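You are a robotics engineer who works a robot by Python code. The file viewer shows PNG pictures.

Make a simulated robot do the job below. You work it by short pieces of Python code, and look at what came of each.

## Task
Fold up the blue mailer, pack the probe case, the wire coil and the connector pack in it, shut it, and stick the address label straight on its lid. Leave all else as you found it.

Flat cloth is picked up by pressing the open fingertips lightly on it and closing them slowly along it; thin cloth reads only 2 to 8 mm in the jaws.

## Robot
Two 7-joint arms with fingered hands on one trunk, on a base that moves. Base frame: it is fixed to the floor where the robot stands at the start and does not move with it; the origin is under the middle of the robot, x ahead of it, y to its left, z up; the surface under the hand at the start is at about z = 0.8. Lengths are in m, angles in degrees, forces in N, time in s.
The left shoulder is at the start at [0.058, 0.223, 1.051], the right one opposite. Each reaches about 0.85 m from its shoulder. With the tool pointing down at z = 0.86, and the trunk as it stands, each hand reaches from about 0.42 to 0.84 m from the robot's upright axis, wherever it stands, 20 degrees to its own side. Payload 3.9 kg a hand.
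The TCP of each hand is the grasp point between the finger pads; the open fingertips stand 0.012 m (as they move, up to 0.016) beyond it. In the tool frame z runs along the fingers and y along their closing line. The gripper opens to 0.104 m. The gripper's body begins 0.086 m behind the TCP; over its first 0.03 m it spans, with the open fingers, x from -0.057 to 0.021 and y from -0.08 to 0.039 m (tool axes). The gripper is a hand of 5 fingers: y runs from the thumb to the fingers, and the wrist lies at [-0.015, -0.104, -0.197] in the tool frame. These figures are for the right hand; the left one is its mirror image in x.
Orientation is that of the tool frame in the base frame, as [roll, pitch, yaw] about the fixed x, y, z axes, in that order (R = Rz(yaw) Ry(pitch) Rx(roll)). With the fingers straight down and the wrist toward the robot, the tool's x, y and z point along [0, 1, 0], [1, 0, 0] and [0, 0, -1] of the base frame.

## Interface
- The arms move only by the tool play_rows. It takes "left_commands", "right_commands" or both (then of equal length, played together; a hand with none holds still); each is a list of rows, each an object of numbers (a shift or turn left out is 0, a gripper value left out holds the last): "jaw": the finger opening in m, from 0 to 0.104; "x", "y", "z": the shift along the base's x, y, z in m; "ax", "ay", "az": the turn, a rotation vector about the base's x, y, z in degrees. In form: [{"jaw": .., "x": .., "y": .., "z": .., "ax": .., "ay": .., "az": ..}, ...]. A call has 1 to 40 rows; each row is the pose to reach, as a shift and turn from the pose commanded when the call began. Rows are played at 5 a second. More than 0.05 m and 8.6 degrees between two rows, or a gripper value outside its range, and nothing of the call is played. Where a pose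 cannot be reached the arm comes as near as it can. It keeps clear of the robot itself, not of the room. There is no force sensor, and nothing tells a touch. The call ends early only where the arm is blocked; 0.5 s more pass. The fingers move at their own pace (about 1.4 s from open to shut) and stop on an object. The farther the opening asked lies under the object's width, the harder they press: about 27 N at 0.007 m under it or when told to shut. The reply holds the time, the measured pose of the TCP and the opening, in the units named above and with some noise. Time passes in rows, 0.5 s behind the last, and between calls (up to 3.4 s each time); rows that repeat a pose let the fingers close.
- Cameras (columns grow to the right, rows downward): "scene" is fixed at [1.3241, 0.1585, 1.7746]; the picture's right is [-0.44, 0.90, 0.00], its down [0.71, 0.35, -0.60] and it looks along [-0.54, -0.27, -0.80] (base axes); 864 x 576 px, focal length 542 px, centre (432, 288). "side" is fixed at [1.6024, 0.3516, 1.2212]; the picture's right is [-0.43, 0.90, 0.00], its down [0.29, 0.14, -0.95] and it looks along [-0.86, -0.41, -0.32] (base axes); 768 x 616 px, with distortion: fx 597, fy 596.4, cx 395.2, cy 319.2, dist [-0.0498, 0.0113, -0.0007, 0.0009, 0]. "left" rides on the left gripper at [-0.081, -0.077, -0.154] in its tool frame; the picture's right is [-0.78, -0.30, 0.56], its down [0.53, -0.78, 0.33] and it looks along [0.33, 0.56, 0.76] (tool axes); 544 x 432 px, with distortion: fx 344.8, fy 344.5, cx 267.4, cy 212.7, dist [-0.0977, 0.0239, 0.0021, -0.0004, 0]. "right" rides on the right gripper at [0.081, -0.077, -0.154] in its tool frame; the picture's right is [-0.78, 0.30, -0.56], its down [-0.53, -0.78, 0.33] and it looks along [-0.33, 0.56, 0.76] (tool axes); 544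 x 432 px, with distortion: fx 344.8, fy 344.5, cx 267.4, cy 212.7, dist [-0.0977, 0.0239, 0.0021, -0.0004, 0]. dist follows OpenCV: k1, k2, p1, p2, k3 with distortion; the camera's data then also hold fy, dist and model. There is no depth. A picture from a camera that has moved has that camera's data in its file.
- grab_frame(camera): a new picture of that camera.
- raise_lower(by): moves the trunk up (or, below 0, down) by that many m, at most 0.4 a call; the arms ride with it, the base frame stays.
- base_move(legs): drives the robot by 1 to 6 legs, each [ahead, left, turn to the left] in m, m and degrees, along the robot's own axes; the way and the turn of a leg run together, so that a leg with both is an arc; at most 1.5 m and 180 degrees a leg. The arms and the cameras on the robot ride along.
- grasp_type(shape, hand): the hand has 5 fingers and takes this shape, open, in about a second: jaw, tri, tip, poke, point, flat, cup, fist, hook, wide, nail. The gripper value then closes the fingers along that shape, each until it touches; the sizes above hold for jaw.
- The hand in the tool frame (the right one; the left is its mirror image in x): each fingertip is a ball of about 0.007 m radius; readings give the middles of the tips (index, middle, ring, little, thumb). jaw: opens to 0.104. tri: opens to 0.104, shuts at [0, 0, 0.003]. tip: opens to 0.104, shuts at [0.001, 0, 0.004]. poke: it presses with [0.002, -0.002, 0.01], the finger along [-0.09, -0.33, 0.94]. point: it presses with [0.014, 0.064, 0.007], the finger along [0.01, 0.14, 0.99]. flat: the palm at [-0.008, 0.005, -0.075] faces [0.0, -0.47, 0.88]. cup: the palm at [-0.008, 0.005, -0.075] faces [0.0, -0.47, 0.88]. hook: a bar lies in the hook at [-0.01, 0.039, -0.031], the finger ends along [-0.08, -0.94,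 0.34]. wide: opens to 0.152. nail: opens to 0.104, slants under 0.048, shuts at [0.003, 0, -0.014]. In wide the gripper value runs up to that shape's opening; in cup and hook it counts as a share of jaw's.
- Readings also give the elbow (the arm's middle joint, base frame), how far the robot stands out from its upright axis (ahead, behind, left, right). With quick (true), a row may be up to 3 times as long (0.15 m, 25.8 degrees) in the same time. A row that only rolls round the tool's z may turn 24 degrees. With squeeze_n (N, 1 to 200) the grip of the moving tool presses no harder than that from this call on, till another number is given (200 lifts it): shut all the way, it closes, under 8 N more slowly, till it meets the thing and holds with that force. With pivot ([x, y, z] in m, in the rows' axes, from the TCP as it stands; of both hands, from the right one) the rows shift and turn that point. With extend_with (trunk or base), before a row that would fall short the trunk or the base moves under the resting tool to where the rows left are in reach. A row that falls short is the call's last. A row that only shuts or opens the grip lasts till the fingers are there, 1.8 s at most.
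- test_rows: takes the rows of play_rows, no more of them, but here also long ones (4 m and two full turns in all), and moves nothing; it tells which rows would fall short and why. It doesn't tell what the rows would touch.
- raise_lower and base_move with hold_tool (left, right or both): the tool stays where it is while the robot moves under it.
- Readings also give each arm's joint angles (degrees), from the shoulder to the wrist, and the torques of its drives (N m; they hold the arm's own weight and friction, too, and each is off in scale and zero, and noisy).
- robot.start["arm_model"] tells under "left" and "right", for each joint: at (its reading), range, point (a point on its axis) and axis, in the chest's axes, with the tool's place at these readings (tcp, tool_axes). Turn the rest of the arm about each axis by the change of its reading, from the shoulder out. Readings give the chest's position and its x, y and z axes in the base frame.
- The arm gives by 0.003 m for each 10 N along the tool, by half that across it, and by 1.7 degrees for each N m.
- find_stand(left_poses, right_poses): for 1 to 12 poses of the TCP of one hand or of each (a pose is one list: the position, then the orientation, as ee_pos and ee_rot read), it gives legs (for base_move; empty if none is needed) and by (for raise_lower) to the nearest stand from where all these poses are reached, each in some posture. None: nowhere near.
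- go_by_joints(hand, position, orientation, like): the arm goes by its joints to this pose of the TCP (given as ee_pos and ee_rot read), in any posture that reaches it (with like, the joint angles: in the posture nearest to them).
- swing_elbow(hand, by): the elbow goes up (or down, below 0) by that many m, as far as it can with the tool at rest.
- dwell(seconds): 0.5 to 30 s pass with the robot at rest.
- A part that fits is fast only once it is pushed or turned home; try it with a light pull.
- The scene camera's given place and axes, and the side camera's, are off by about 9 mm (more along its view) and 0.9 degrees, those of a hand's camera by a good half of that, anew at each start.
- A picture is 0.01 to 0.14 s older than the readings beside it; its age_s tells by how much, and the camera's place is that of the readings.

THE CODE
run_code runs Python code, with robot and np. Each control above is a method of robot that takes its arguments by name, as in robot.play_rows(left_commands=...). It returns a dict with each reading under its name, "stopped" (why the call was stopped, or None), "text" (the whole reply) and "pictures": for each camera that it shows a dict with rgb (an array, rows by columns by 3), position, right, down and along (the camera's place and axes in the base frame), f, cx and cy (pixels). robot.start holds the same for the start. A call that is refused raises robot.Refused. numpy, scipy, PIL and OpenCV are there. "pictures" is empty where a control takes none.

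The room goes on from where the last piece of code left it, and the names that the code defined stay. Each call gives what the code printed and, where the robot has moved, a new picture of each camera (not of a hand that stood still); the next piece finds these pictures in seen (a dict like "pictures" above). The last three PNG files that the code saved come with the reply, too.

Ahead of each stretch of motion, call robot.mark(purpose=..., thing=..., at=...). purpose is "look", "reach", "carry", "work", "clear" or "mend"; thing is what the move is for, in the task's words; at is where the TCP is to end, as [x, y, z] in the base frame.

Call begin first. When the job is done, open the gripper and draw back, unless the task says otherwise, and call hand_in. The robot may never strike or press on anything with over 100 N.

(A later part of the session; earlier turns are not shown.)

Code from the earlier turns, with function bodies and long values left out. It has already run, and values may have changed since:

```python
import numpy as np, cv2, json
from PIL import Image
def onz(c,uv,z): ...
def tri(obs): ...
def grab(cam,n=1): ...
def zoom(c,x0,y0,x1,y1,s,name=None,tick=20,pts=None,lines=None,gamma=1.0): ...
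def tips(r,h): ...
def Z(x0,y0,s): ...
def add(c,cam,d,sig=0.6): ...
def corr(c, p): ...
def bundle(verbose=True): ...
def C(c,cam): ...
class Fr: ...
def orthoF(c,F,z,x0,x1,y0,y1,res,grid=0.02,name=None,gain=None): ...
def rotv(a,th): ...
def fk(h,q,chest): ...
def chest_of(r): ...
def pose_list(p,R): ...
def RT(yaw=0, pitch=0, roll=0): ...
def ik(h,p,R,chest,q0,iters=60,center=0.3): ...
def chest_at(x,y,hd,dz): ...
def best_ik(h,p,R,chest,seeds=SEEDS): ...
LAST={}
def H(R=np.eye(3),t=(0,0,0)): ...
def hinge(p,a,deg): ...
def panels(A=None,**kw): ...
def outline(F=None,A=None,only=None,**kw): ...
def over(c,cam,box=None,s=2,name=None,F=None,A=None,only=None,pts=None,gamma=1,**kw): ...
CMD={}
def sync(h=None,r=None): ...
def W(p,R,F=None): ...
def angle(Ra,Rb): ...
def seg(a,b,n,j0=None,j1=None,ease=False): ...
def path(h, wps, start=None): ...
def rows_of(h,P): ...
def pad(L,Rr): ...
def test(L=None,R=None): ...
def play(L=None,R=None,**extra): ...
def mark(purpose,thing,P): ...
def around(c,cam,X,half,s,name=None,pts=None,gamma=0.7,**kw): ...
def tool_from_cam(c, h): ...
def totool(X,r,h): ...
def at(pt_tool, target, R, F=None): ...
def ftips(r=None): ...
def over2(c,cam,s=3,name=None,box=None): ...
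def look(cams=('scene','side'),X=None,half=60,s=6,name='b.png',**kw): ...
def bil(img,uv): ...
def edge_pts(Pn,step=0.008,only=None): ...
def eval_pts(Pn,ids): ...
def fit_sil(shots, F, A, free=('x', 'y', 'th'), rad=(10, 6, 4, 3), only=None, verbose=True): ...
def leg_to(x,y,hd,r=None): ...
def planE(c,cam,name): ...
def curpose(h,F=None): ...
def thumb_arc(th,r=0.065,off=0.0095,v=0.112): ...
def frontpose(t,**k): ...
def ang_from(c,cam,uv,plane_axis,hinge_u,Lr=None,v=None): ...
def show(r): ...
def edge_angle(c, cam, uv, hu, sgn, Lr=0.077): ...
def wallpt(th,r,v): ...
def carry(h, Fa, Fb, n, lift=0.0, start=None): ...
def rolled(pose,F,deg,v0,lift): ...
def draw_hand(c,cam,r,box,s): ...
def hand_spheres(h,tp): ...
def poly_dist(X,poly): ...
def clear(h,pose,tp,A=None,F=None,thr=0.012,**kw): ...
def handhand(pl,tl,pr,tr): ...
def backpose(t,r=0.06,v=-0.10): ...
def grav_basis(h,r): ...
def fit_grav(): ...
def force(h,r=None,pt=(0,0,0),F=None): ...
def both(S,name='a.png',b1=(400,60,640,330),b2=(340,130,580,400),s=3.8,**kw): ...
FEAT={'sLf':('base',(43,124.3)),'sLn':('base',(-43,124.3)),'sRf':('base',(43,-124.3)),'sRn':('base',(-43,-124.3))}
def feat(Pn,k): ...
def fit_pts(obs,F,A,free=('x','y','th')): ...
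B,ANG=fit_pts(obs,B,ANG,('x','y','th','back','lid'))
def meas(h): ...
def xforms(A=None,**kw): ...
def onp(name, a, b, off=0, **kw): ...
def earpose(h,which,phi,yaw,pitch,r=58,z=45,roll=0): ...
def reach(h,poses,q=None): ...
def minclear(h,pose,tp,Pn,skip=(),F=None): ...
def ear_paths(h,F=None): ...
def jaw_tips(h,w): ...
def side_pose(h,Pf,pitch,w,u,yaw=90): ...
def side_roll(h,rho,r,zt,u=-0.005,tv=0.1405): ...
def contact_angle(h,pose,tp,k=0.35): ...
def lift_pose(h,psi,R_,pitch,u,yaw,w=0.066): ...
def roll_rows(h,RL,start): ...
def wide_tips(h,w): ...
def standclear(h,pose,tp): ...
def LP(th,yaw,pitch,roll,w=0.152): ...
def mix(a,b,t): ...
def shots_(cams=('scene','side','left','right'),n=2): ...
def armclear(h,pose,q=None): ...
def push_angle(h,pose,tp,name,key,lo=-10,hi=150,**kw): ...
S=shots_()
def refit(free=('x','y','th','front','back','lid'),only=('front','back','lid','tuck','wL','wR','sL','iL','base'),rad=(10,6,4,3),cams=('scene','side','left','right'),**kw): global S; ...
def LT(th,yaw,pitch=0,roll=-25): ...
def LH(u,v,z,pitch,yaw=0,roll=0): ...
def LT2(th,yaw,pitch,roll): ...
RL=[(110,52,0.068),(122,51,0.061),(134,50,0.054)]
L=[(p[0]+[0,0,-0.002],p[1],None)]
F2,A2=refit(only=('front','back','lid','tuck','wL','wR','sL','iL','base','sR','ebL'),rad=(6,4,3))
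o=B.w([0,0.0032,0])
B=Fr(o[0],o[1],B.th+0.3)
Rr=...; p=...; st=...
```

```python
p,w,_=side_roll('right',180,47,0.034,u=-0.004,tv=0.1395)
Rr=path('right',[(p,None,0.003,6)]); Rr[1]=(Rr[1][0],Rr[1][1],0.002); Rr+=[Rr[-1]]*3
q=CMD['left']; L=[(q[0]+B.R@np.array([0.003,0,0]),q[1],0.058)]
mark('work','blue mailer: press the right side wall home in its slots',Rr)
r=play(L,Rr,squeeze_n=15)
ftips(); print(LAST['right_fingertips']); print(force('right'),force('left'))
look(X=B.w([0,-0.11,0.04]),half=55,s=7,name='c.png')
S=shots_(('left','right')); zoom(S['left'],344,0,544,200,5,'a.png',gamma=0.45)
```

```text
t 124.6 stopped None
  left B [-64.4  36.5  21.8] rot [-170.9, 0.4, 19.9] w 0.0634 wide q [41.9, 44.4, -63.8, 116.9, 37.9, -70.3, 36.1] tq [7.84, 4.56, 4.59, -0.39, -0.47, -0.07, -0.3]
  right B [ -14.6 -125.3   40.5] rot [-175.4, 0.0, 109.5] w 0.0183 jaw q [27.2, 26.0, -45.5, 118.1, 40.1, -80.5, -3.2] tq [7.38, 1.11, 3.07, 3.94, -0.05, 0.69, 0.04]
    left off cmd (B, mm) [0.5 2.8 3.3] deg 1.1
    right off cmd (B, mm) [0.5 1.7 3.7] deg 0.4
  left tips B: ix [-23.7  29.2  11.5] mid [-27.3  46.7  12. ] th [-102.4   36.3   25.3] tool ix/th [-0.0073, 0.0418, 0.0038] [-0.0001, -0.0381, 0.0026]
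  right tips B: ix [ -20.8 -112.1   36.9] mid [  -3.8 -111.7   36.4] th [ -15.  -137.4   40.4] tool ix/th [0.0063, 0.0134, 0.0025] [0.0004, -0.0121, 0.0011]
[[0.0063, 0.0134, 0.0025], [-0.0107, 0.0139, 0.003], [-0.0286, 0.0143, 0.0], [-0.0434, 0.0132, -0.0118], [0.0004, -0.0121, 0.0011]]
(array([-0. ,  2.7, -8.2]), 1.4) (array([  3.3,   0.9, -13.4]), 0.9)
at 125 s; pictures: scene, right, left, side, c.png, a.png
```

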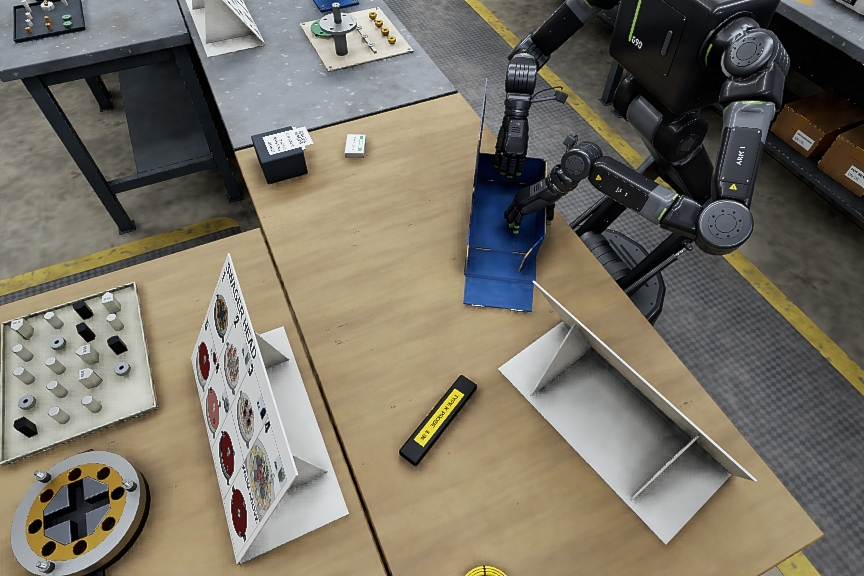

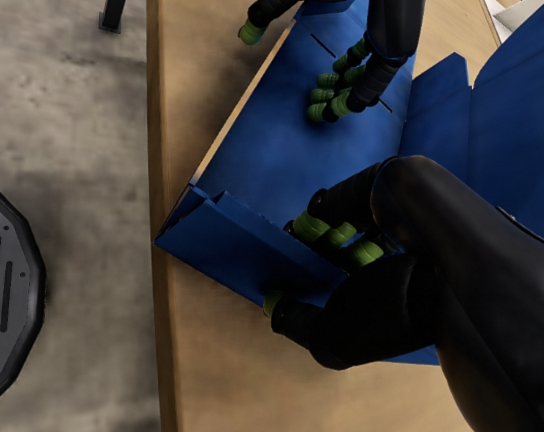

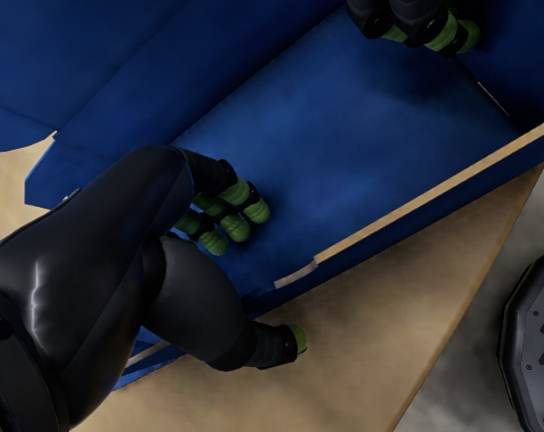

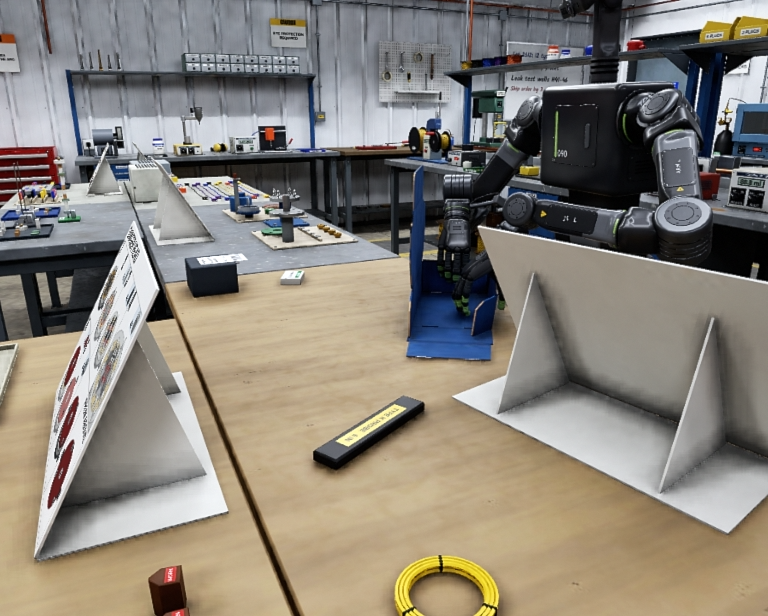

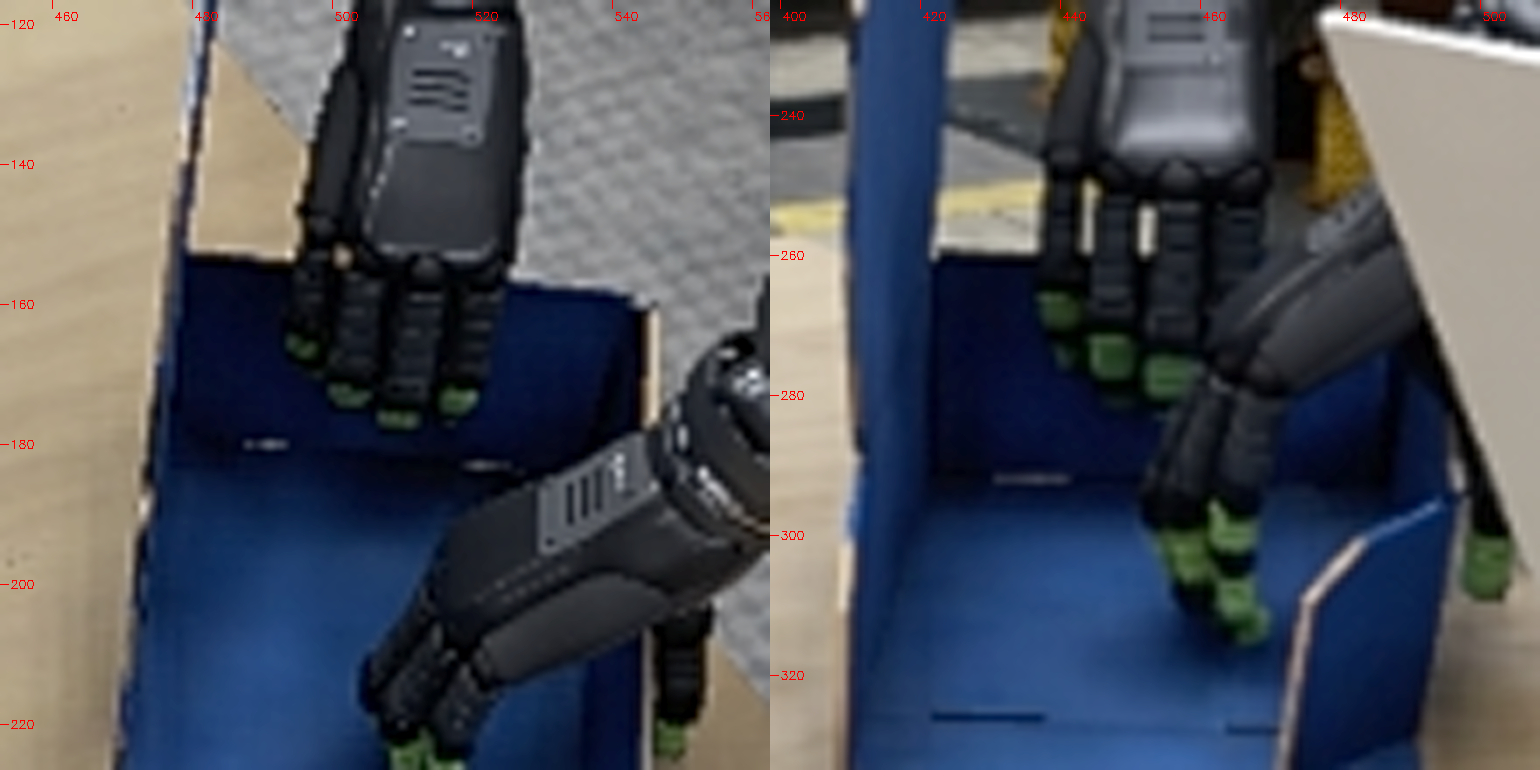

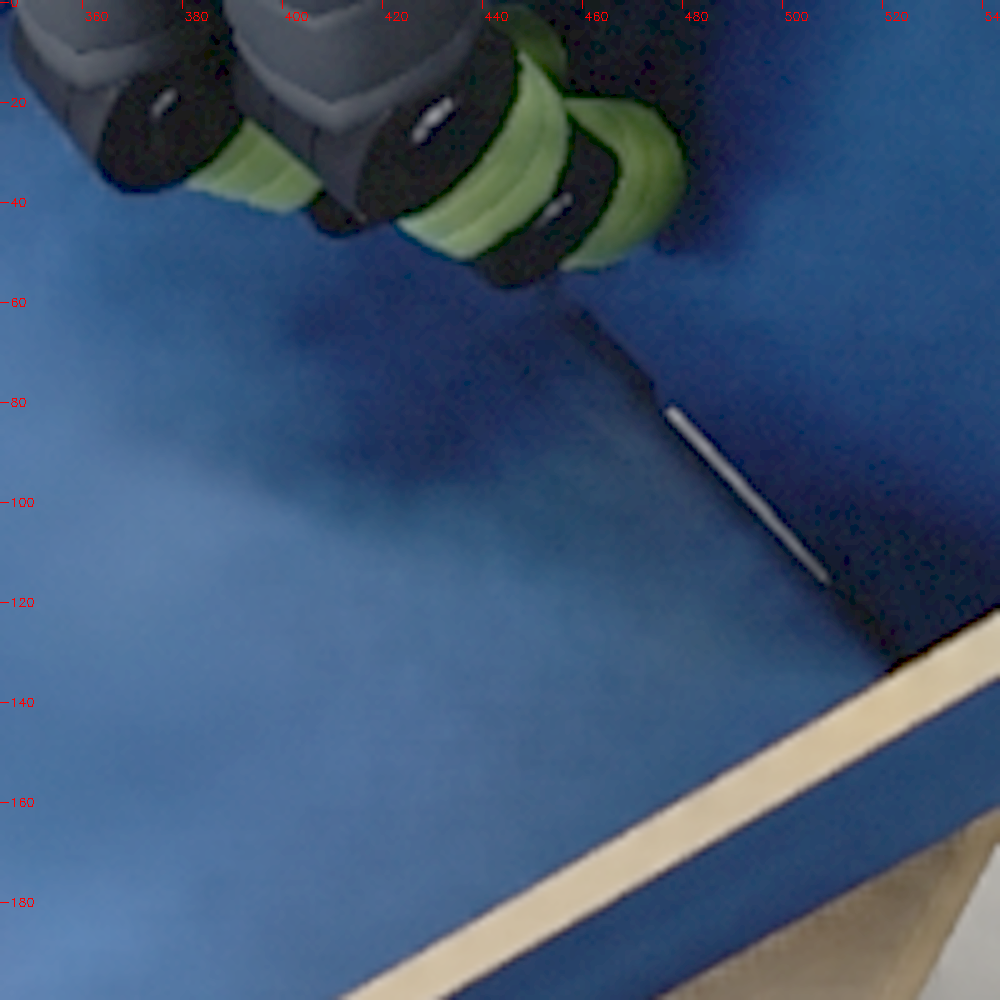

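```python
F2,A2=refit(free=('x','y','th','back','lid'),only=('back','lid','tuck','wL','wR','sL','iL','base','sR','ebL'),rad=(6,4,3),rR=178)
S=shots_(n=4)
over(S['left'],'left',None,2,'a.png',F=F2,A=A2,gamma=0.5)
over(S['right'],'right',(130,140,460,400),3.3,'b.png',F=F2,A=A2,gamma=0.55)
a=zoom(S['scene'],470,145,550,200,11,gamma=0.5,tick=10); b=zoom(S['side'],415,250,495,305,11,gamma=0.5,tick=10); Image.fromarray(np.hstack([a,b])).save('c.png')
```

```text
fit {'x': np.float64(0.3843), 'y': np.float64(-0.0987), 'th': np.float64(-70.1806), 'back': np.float64(90.4301), 'lid': np.float64(-0.151)} n 397 med 0.56
E [0.1306 0.0373] -31.8 shift in B [4.6 0.8] 0.1
at 125 s; pictures: a.png, b.png, c.png
```

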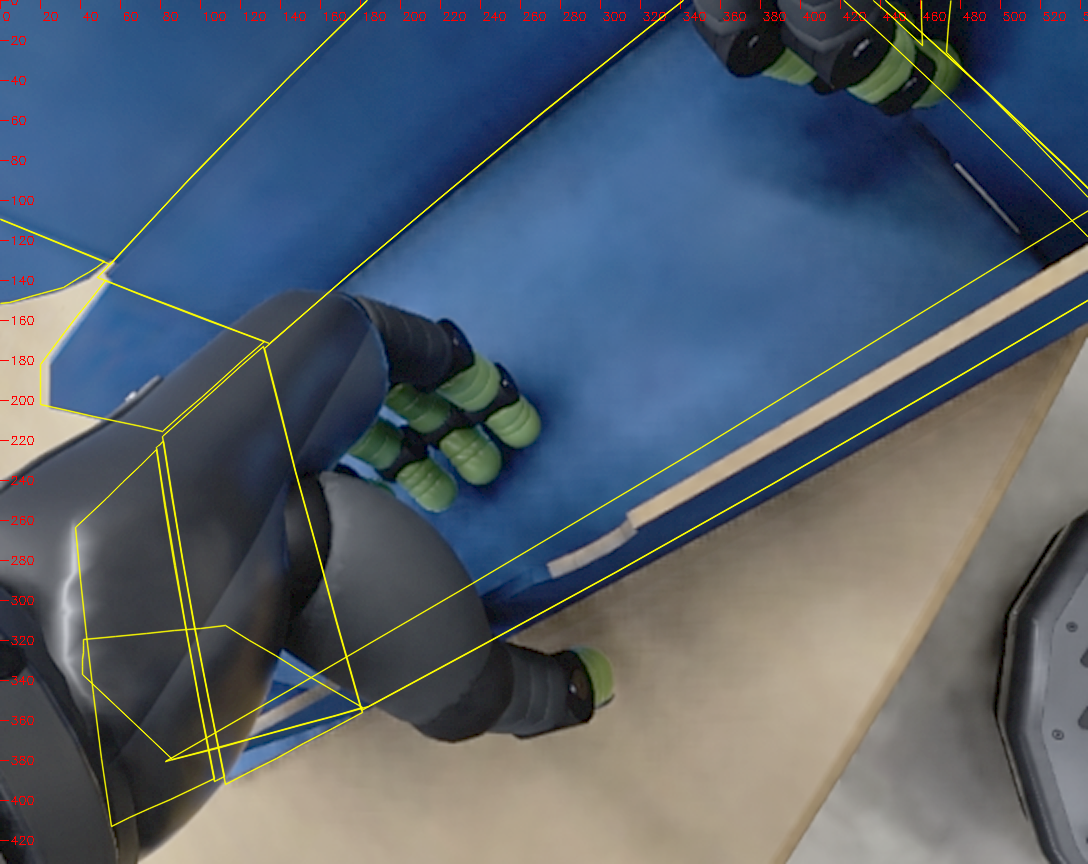

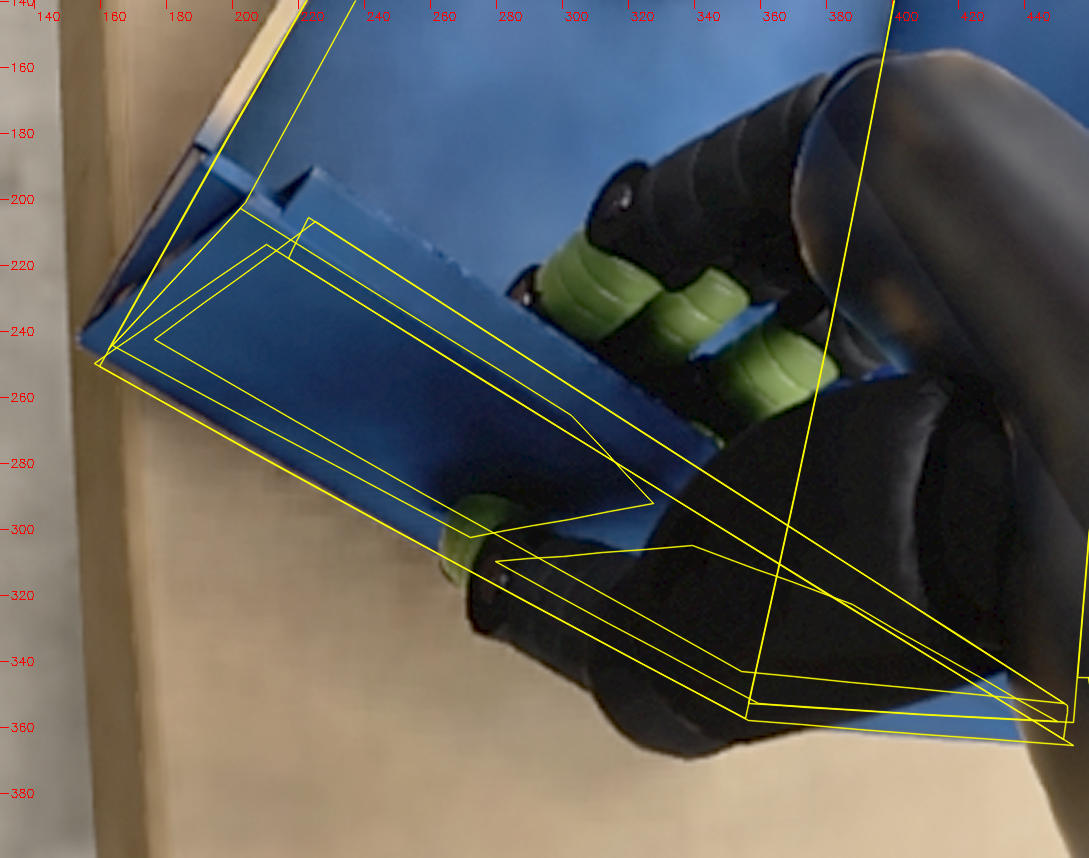

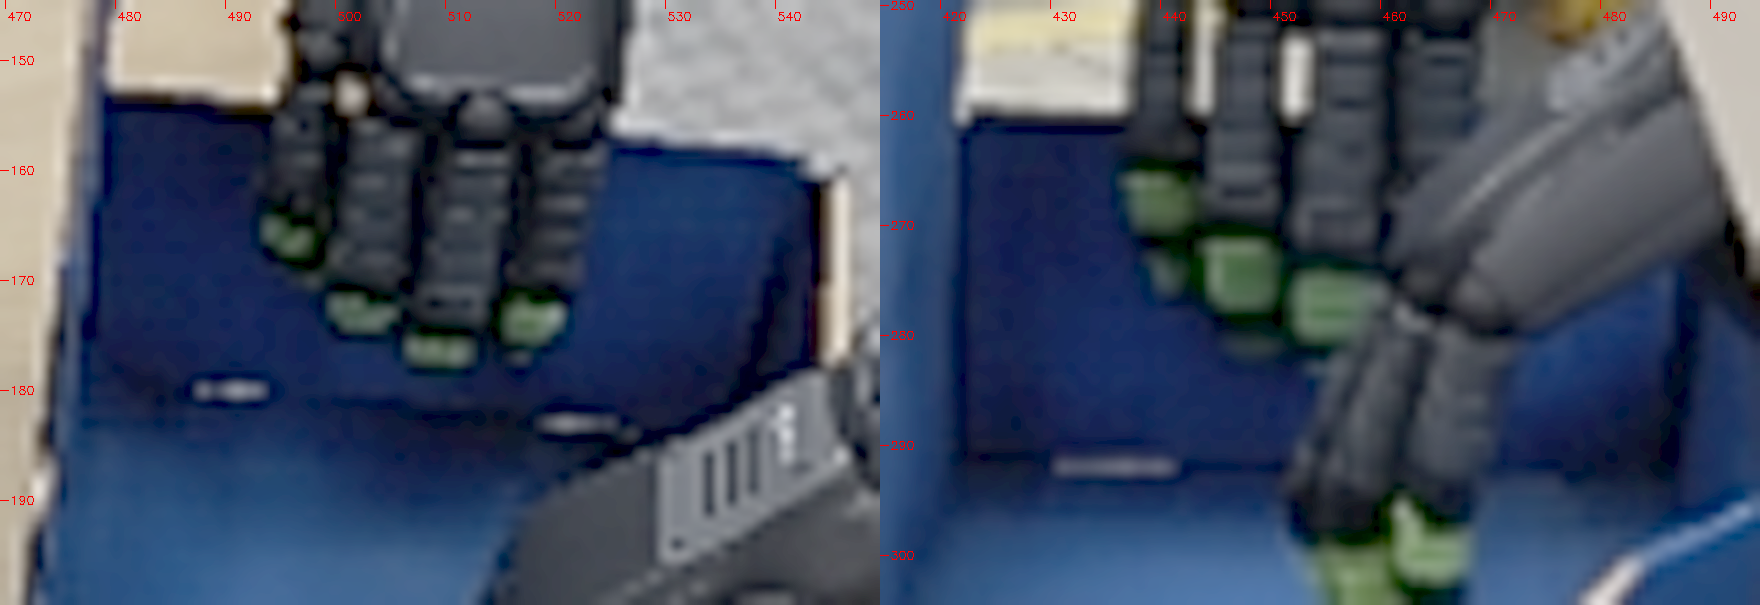

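```python
cs={k:C(S[k],k) for k in S}
def T3(F=None,**obs):
    X,res=tri([(cs[k],v) for k,v in obs.items()]); return np.round((F or B).l(X)*1000,1),[r.tolist() for r in res]
def PZ(cam,uv,z,F=None): return np.round((F or B).l(onz(cs[cam],[uv],0.8+z)[0] if np.ndim(onz(cs[cam],[uv],0.8+z))==2 else onz(cs[cam],uv,0.8+z))*1000,1)
print('front tab',T3(left=(493,99),scene=(522.5,183)))
print('back tab',T3(side=(435.7,292),scene=(490.5,180)))
print('rim inner front corner',T3(right=(225,190.5),scene=(542,159)))
print('front wall top right corner',T3(right=(192,184),scene=(545,161)))
print('outer bottom corner z0',PZ('right',(153.5,244),0.001), 'along',PZ('right',(262,306),0.001),PZ('right',(360,360),0.001))
for z in(0.002,0.004,0.006): print('tab ends',z,PZ('left',(477,82),z),PZ('left',(509,116),z))
print('front bottom edge',PZ('left',(260,318),0.0),PZ('left',(540,167),0.0),'notch',PZ('left',(315,258),0.078),PZ('left',(530,131),0.078))
print('left slots',PZ('right',(310,34),0.003),PZ('right',(335,55),0.003), PZ('scene',(484,246.5),0.003))
zoom(S['right'],130,150,290,290,7,'a.png',gamma=0.5,tick=10)
zoom(S['right'],260,0,480,140,5,'b.png',gamma=0.5,tick=10)
```

```text
front tab (array([ -41.8, -110. ,    7.4]), [[0.1, -1.2], [0.2, 0.2]])
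back tab (array([  43. , -112.6,    5.7]), [[0.1, -0.0], [-0.1, 0.0]])
rim inner front corner (array([ -78.3, -121.1,   83.6]), [[-1.9, -1.7], [-0.4, -0.1]])
front wall top right corner (array([ -88.3, -123. ,   76.3]), [[0.6, 0.5], [0.1, 0.0]])
outer bottom corner z0 [ -81.  -129.1    1. ] along [  -1.8 -129.9    1. ] [  91.4 -130.7    1. ]
tab ends 0.002 [ -26.8 -111.6    2. ] [ -52.7 -111.6    2. ]
tab ends 0.004 [ -27.8 -110.9    4. ] [ -53.4 -110.9    4. ]
tab ends 0.006 [ -28.7 -110.2    6. ] [ -54.1 -110.1    6. ]
front bottom edge [-79.8  63.8   0. ] [ -82.3 -107.2    0. ] notch [-86.   -8.2  78. ] [-86.3 -85.1  78. ]
left slots [-55.5 124.9   3. ] [-22.7 127.3   3. ] [ 44.5 119.4   3. ]
at 125 s; pictures: a.png, b.png
```

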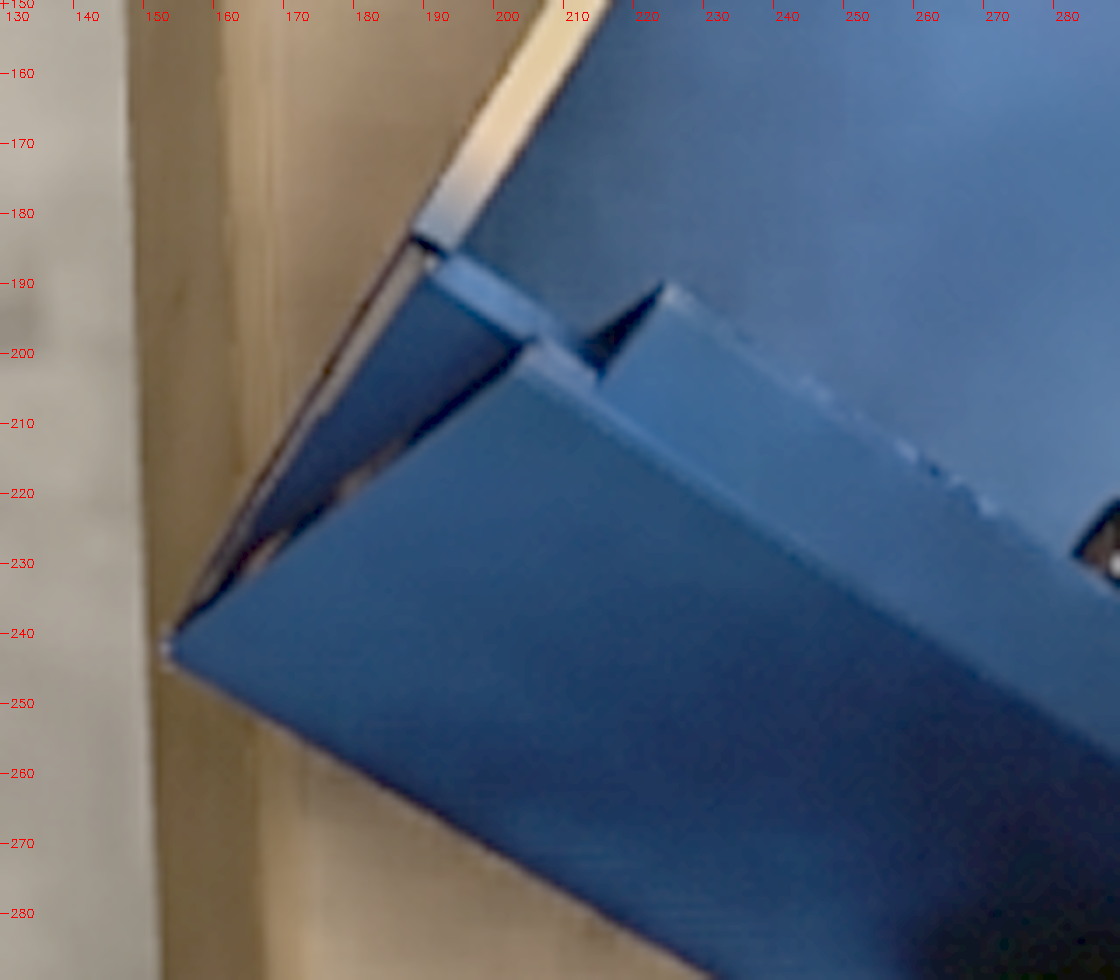

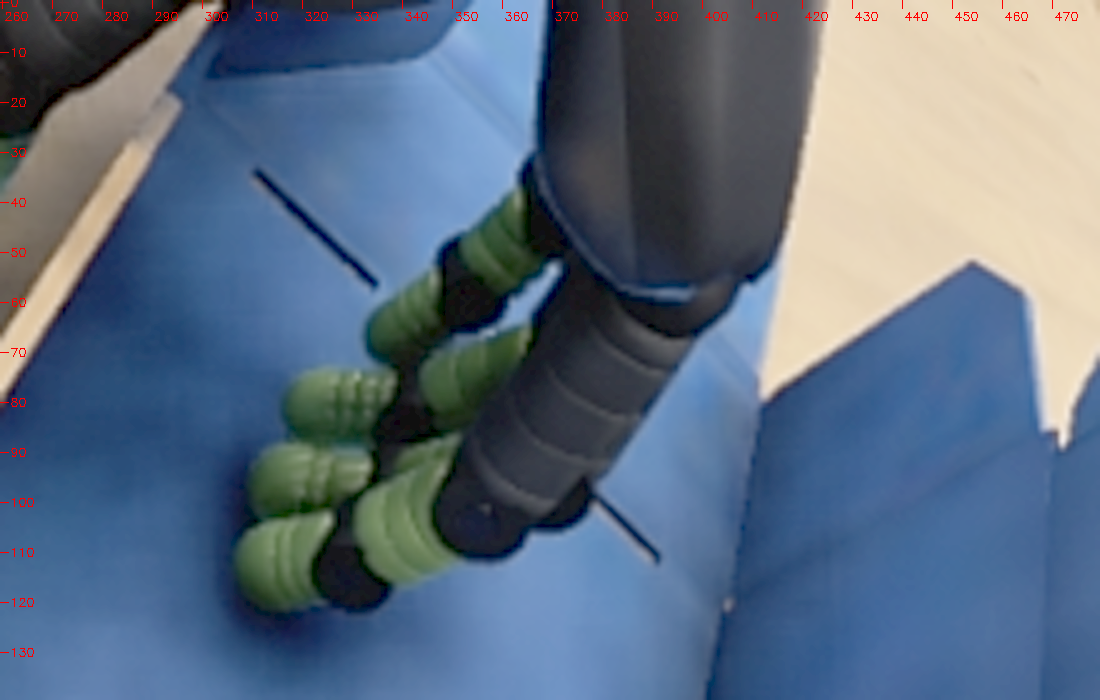

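```python
o=B.w([0.002,0.002,0]); B=Fr(o[0],o[1],B.th)
p=CMD['right']; q=(p[0]+B.R@np.array([0,-0.001,0.002]),p[1])
Rr=[(q[0],q[1],0.0)]*5
mark('work','blue mailer: press the right side wall home in its slots',Rr)
r=play(None,Rr,squeeze_n=200)
ftips(); print(LAST['right_fingertips']); print(force('right'),force('left'))
S=shots_(n=3); cs={k:C(S[k],k) for k in S}
zoom(S['left'],344,0,544,200,5,'a.png',gamma=0.45)
a=zoom(S['scene'],470,145,550,200,11,gamma=0.5,tick=10); b=zoom(S['side'],415,250,495,305,11,gamma=0.5,tick=10); Image.fromarray(np.hstack([a,b])).save('c.png')
```

```text
t 125.7 stopped None
  left B [-67.2  35.6  21.9] rot [-171.0, 0.4, 20.0] w 0.0631 wide q [41.9, 44.4, -63.7, 116.9, 38.0, -70.2, 36.0] tq [7.77, 4.33, 4.08, -0.32, -0.38, -0.24, -0.3]
  right B [ -16.6 -129.4   40.9] rot [-175.3, 0.0, 109.6] w 0.0127 jaw q [27.1, 26.2, -45.4, 118.4, 40.2, -80.7, -3.2] tq [8.38, 0.18, 3.95, 6.04, 0.16, 1.47, 0.05]
    right off cmd (B, mm) [0.5 0.5 2.1] deg 0.3
  left tips B: ix [-26.5  28.4  11.7] mid [-30.1  45.9  12.2] th [-105.3   35.4   25.3] tool ix/th [-0.0073, 0.0418, 0.0038] [-0.0001, -0.0381, 0.0026]
  right tips B: ix [ -22.5 -117.5   37.3] mid [  -5.9 -117.5   36.6] th [ -16.1 -137.6   41.2] tool ix/th [0.0059, 0.0121, 0.0026] [-0.0005, -0.0082, 0.0004]
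[[0.0059, 0.0121, 0.0026], [-0.0107, 0.0122, 0.0033], [-0.0277, 0.0121, -0.001], [-0.0436, 0.0105, -0.0117], [-0.0005, -0.0082, 0.0004]]
(array([-0.6,  4.2, -3.2]), 1.6) (array([  2.5,   0.8, -13.6]), 1.2)
at 126 s; pictures: scene, right, side, a.png, c.png
```

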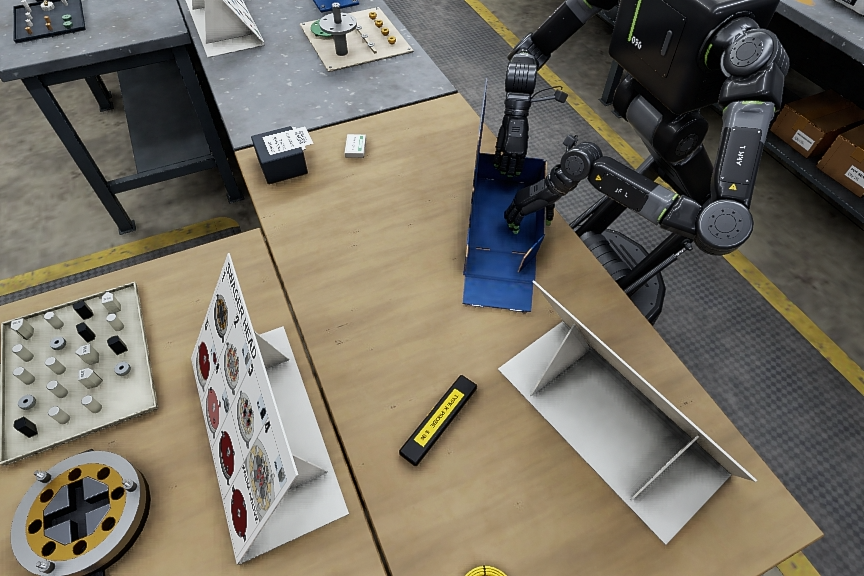

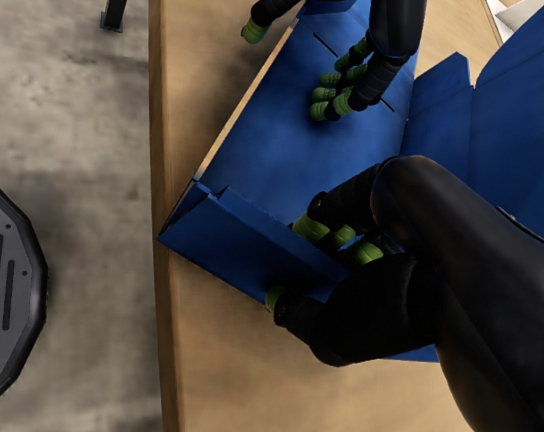

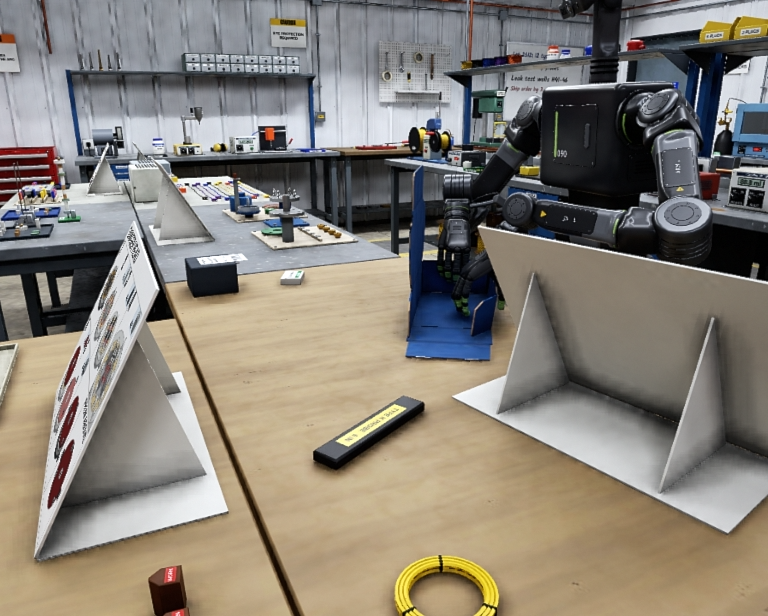

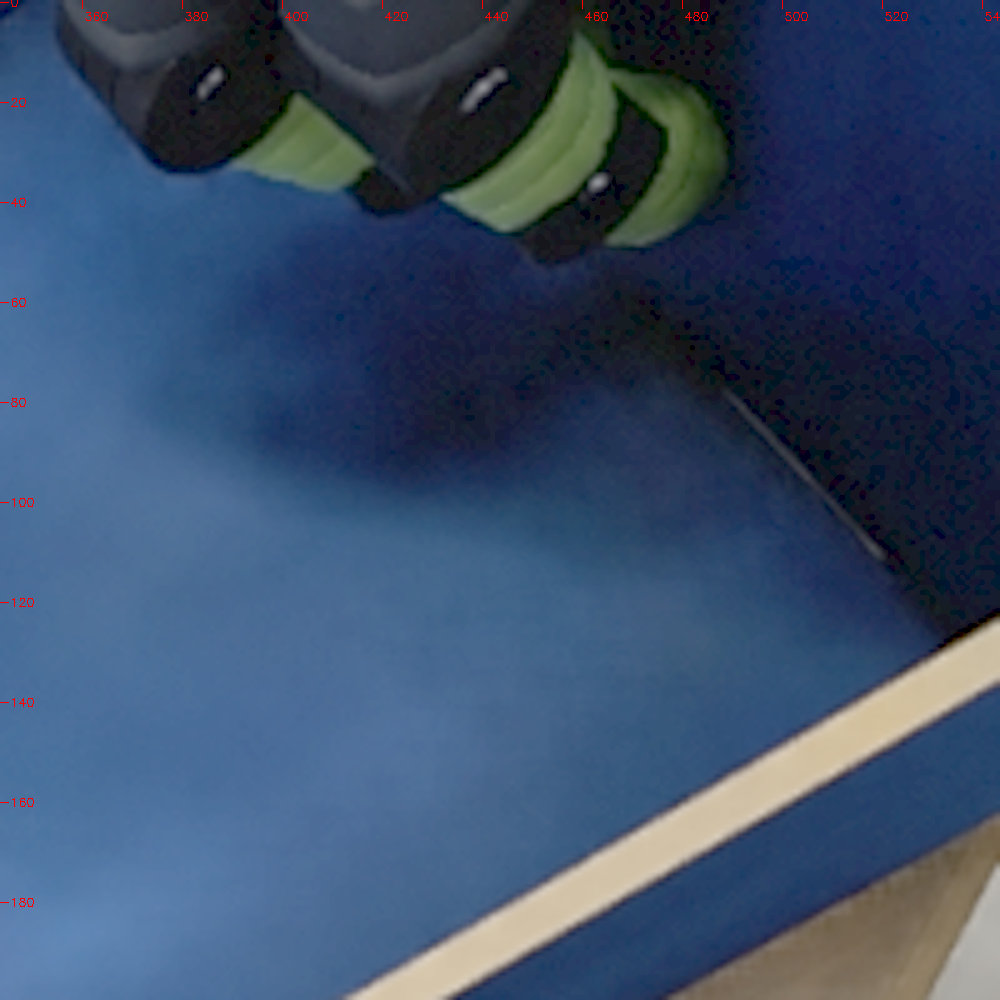

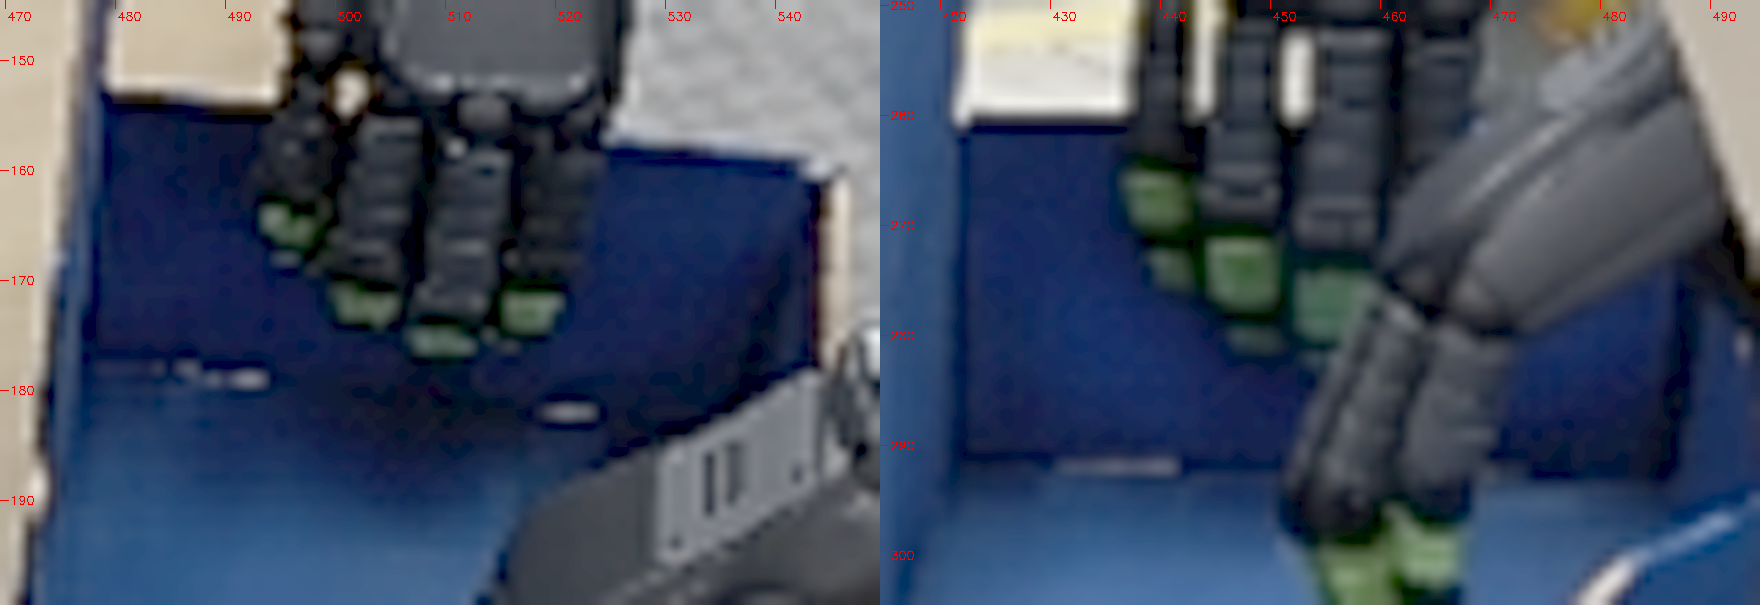

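```python
print('front tab',T3(left=(503.5,94.3),scene=(521,182)))
print('back tab',T3(side=(436,292),scene=(490,178.7)))
for z in(0.002,0.004,0.006): print('tab ends',z,PZ('left',(487,77),z),PZ('left',(520,111),z))
print('outer bottom corner z0',PZ('right',(158,238),0.001),PZ('right',(264,303),0.001))
zoom(S['right'],130,150,290,290,7,'a.png',gamma=0.5,tick=10)
S2=grab('left',8); zoom(S2,450,40,544,140,10,'b.png',gamma=0.4,tick=10)
print(FEAT)
```

```text
front tab (array([ -41.2, -118.4,    3.4]), [[0.2, -4.0], [0.5, 0.6]])
back tab (array([  41.6, -122.3,    3.4]), [[-0.3, -0.0], [0.3, 0.0]])
tab ends 0.002 [ -29.  -117.6    2. ] [ -54.8 -117.7    2. ]
tab ends 0.004 [ -29.9 -116.9    4. ] [ -55.5 -116.9    4. ]
tab ends 0.006 [ -30.9 -116.1    6. ] [ -56.2 -116.1    6. ]
outer bottom corner z0 [ -84.  -130.6    1. ] [  -5.  -133.2    1. ]
{'sLf': ('base', (43, 124.3)), 'sLn': ('base', (-43, 124.3)), 'sRf': ('base', (43, -124.3)), 'sRn': ('base', (-43, -124.3))}
at 126 s; pictures: a.png, b.png
```

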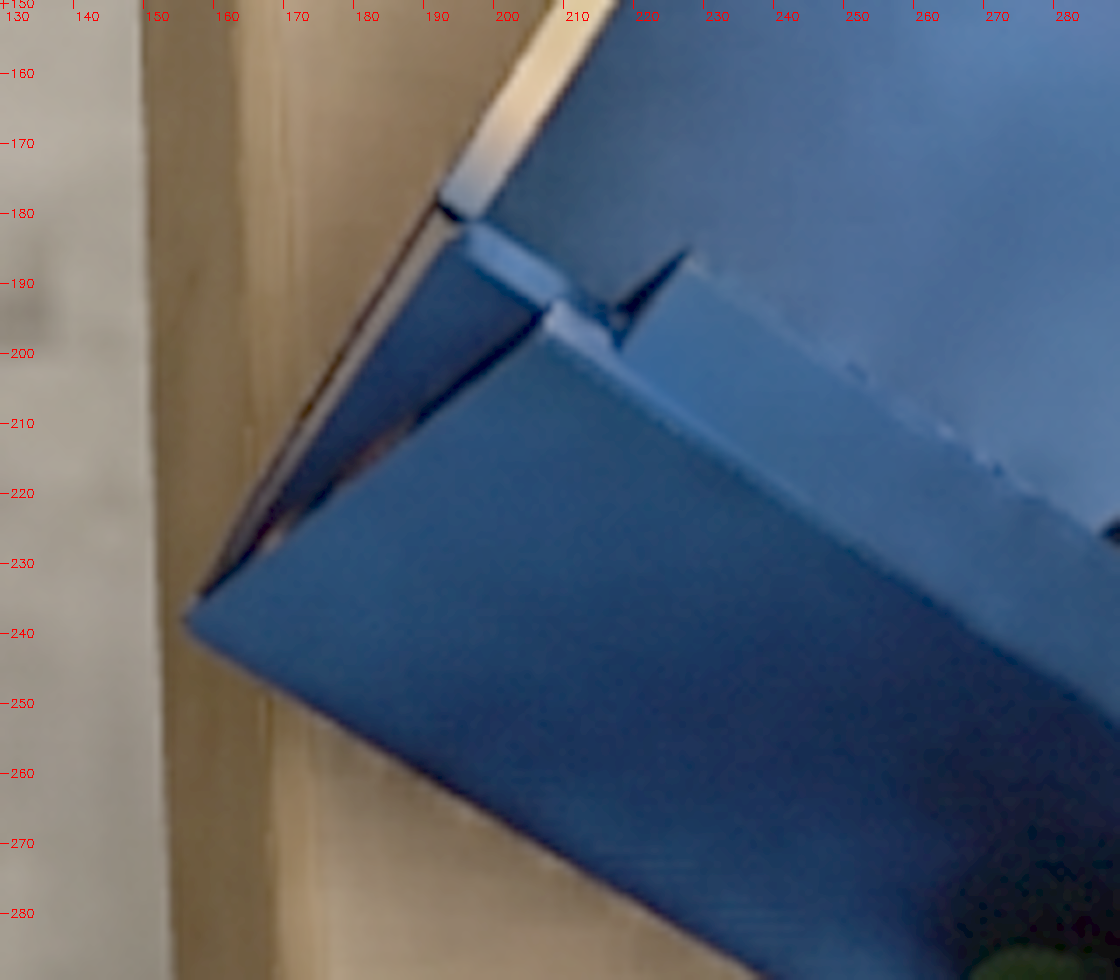

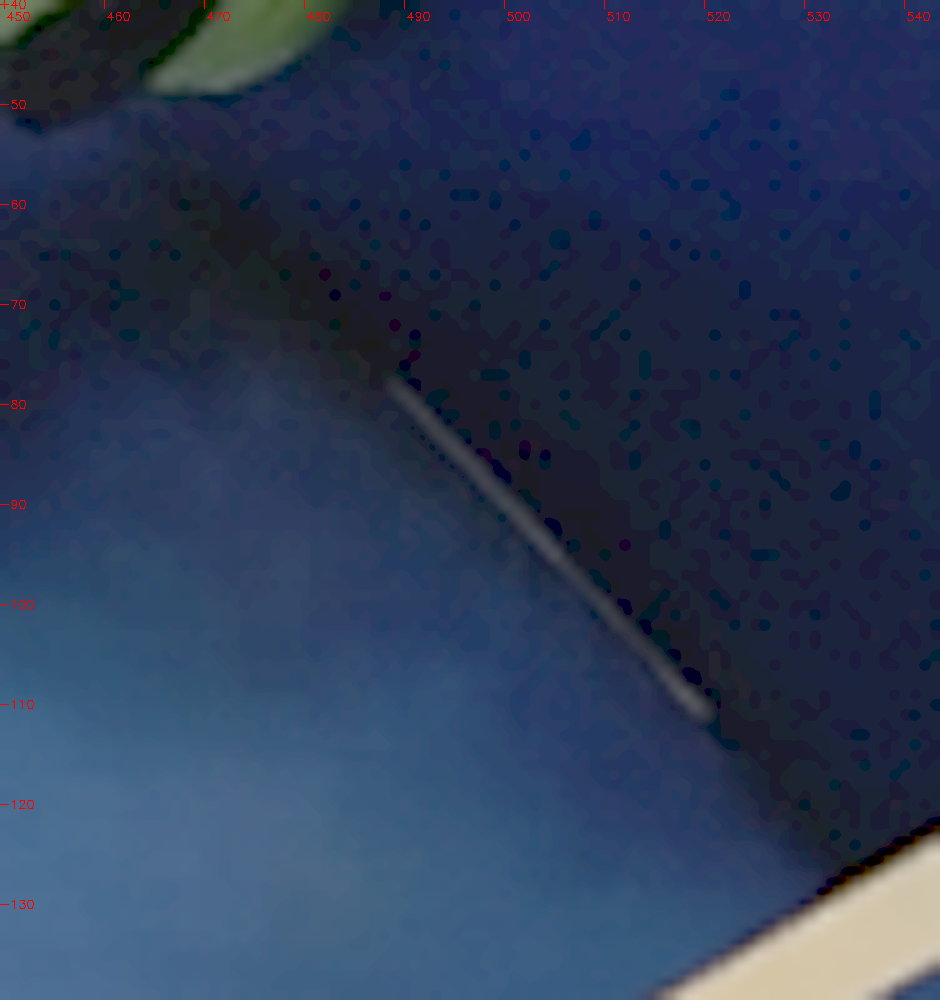

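```python
o=B.w([0,-0.001,0]); B=Fr(o[0],o[1],B.th-0.8); ANG.update(rR=176,front=85)
for z in(0.030,0.024,0.02,0.016):
    P=W([-0.014,-0.1275,z],RT(90,-2)); print(z,clear('right',P,jaw_tips('right',0.028),thr=0.01),'|',clear('right',P,jaw_tips('right',0.01),thr=0.01))
print(curpose('right')[0])
```

```text
0.03 sR:thT:9 iR:ixT:6 | efR:thT:3 ebR:ringT:5 sR:thT:-0 rimR:lit:8 iR:ixT:-3
0.024 base:ixT:9 sR:thT:9 iR:ixT:6 | base:ixT:9 efR:thT:3 ebR:ringT:5 sR:thT:-0 rimR:lit:9 iR:ixT:-3
0.02 base:ixT:5 sR:thT:9 rimR:palm:10 iR:ixT:5 table:ixT:8 | base:ixT:5 efR:thT:3 ebR:ringT:5 sR:thT:-0 rimR:th:9 iR:ixT:-3 table:ixT:8
0.016 base:ixT:1 sR:th:8 rimR:palm:6 iR:ixT:5 table:ixT:4 | base:ixT:1 efR:thT:3 ebR:ringT:5 sR:thT:-0 rimR:palm:6 iR:ixT:-4 table:ixT:4
[-0.01522857 -0.1291532   0.03884572]
at 126 s; pictures: none, as the robot has not moved
```

```python
p=CMD['right']; P1=W([-0.0145,-0.127,0.038],RT(90,-4)); P2=W([-0.014,-0.1275,0.0195],RT(90,-2))
Rr=[(P1[0],P1[1],0.028)]*2+path('right',[(P2,None,0.008)],start=P1); Rr+=[(P2[0],P2[1],0.0)]*5
mark('work','blue mailer: press the right side wall home in its slots',Rr)
r=play(None,Rr)
ftips(); print(LAST['right_fingertips']); print(force('right'),force('left'))
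S=shots_(n=4); cs={k:C(S[k],k) for k in S}
zoom(S['left'],344,0,544,200,5,'a.png',gamma=0.45)
zoom(S['right'],130,130,290,270,7,'b.png',gamma=0.5,tick=10)
a=zoom(S['scene'],470,145,550,200,11,gamma=0.5,tick=10); b=zoom(S['side'],415,250,495,305,11,gamma=0.5,tick=10); Image.fromarray(np.hstack([a,b])).save('c.png')
```

```text
t 129.0 stopped None
  left B [-67.   35.3  21.2] rot [-170.2, 0.3, 19.9] w 0.0456 wide q [42.2, 44.1, -63.9, 116.7, 38.3, -70.9, 35.9] tq [8.24, 2.39, 4.64, 2.68, 0.27, 0.17, -0.21]
  right B [ -11.3 -128.9   18.3] rot [-177.6, 0.2, 109.0] w 0.0154 jaw q [23.5, 27.5, -45.1, 117.0, 38.6, -74.3, -5.5] tq [9.39, -0.85, 4.93, 7.81, 0.34, 1.98, 0.14]
    right off cmd (B, mm) [ 2.7 -1.4 -1.2] deg 0.5
  left tips B: ix [-38.   30.2  11.4] mid [-39.5  47.1  12.6] th [-97.3  34.4  24.4] tool ix/th [-0.0056, 0.0302, 0.0048] [-0.0004, -0.0304, 0.002]
  right tips B: ix [ -17.  -114.    14.9] mid [  -1.8 -112.5   14.8] th [ -11.8 -131.9   18.6] tool ix/th [0.0057, 0.015, 0.0028] [0.0005, -0.0031, -0.0002]
[[0.0057, 0.015, 0.0028], [-0.0095, 0.0165, 0.0028], [-0.0273, 0.0156, -0.0015], [-0.0433, 0.0155, -0.0119], [0.0005, -0.0031, -0.0002]]
(array([-0.8,  4.7,  1.7]), 1.6) (array([-0.3, -2.4, -7.1]), 1.4)
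at 129 s; pictures: scene, right, left, side, a.png, b.png, c.png
```

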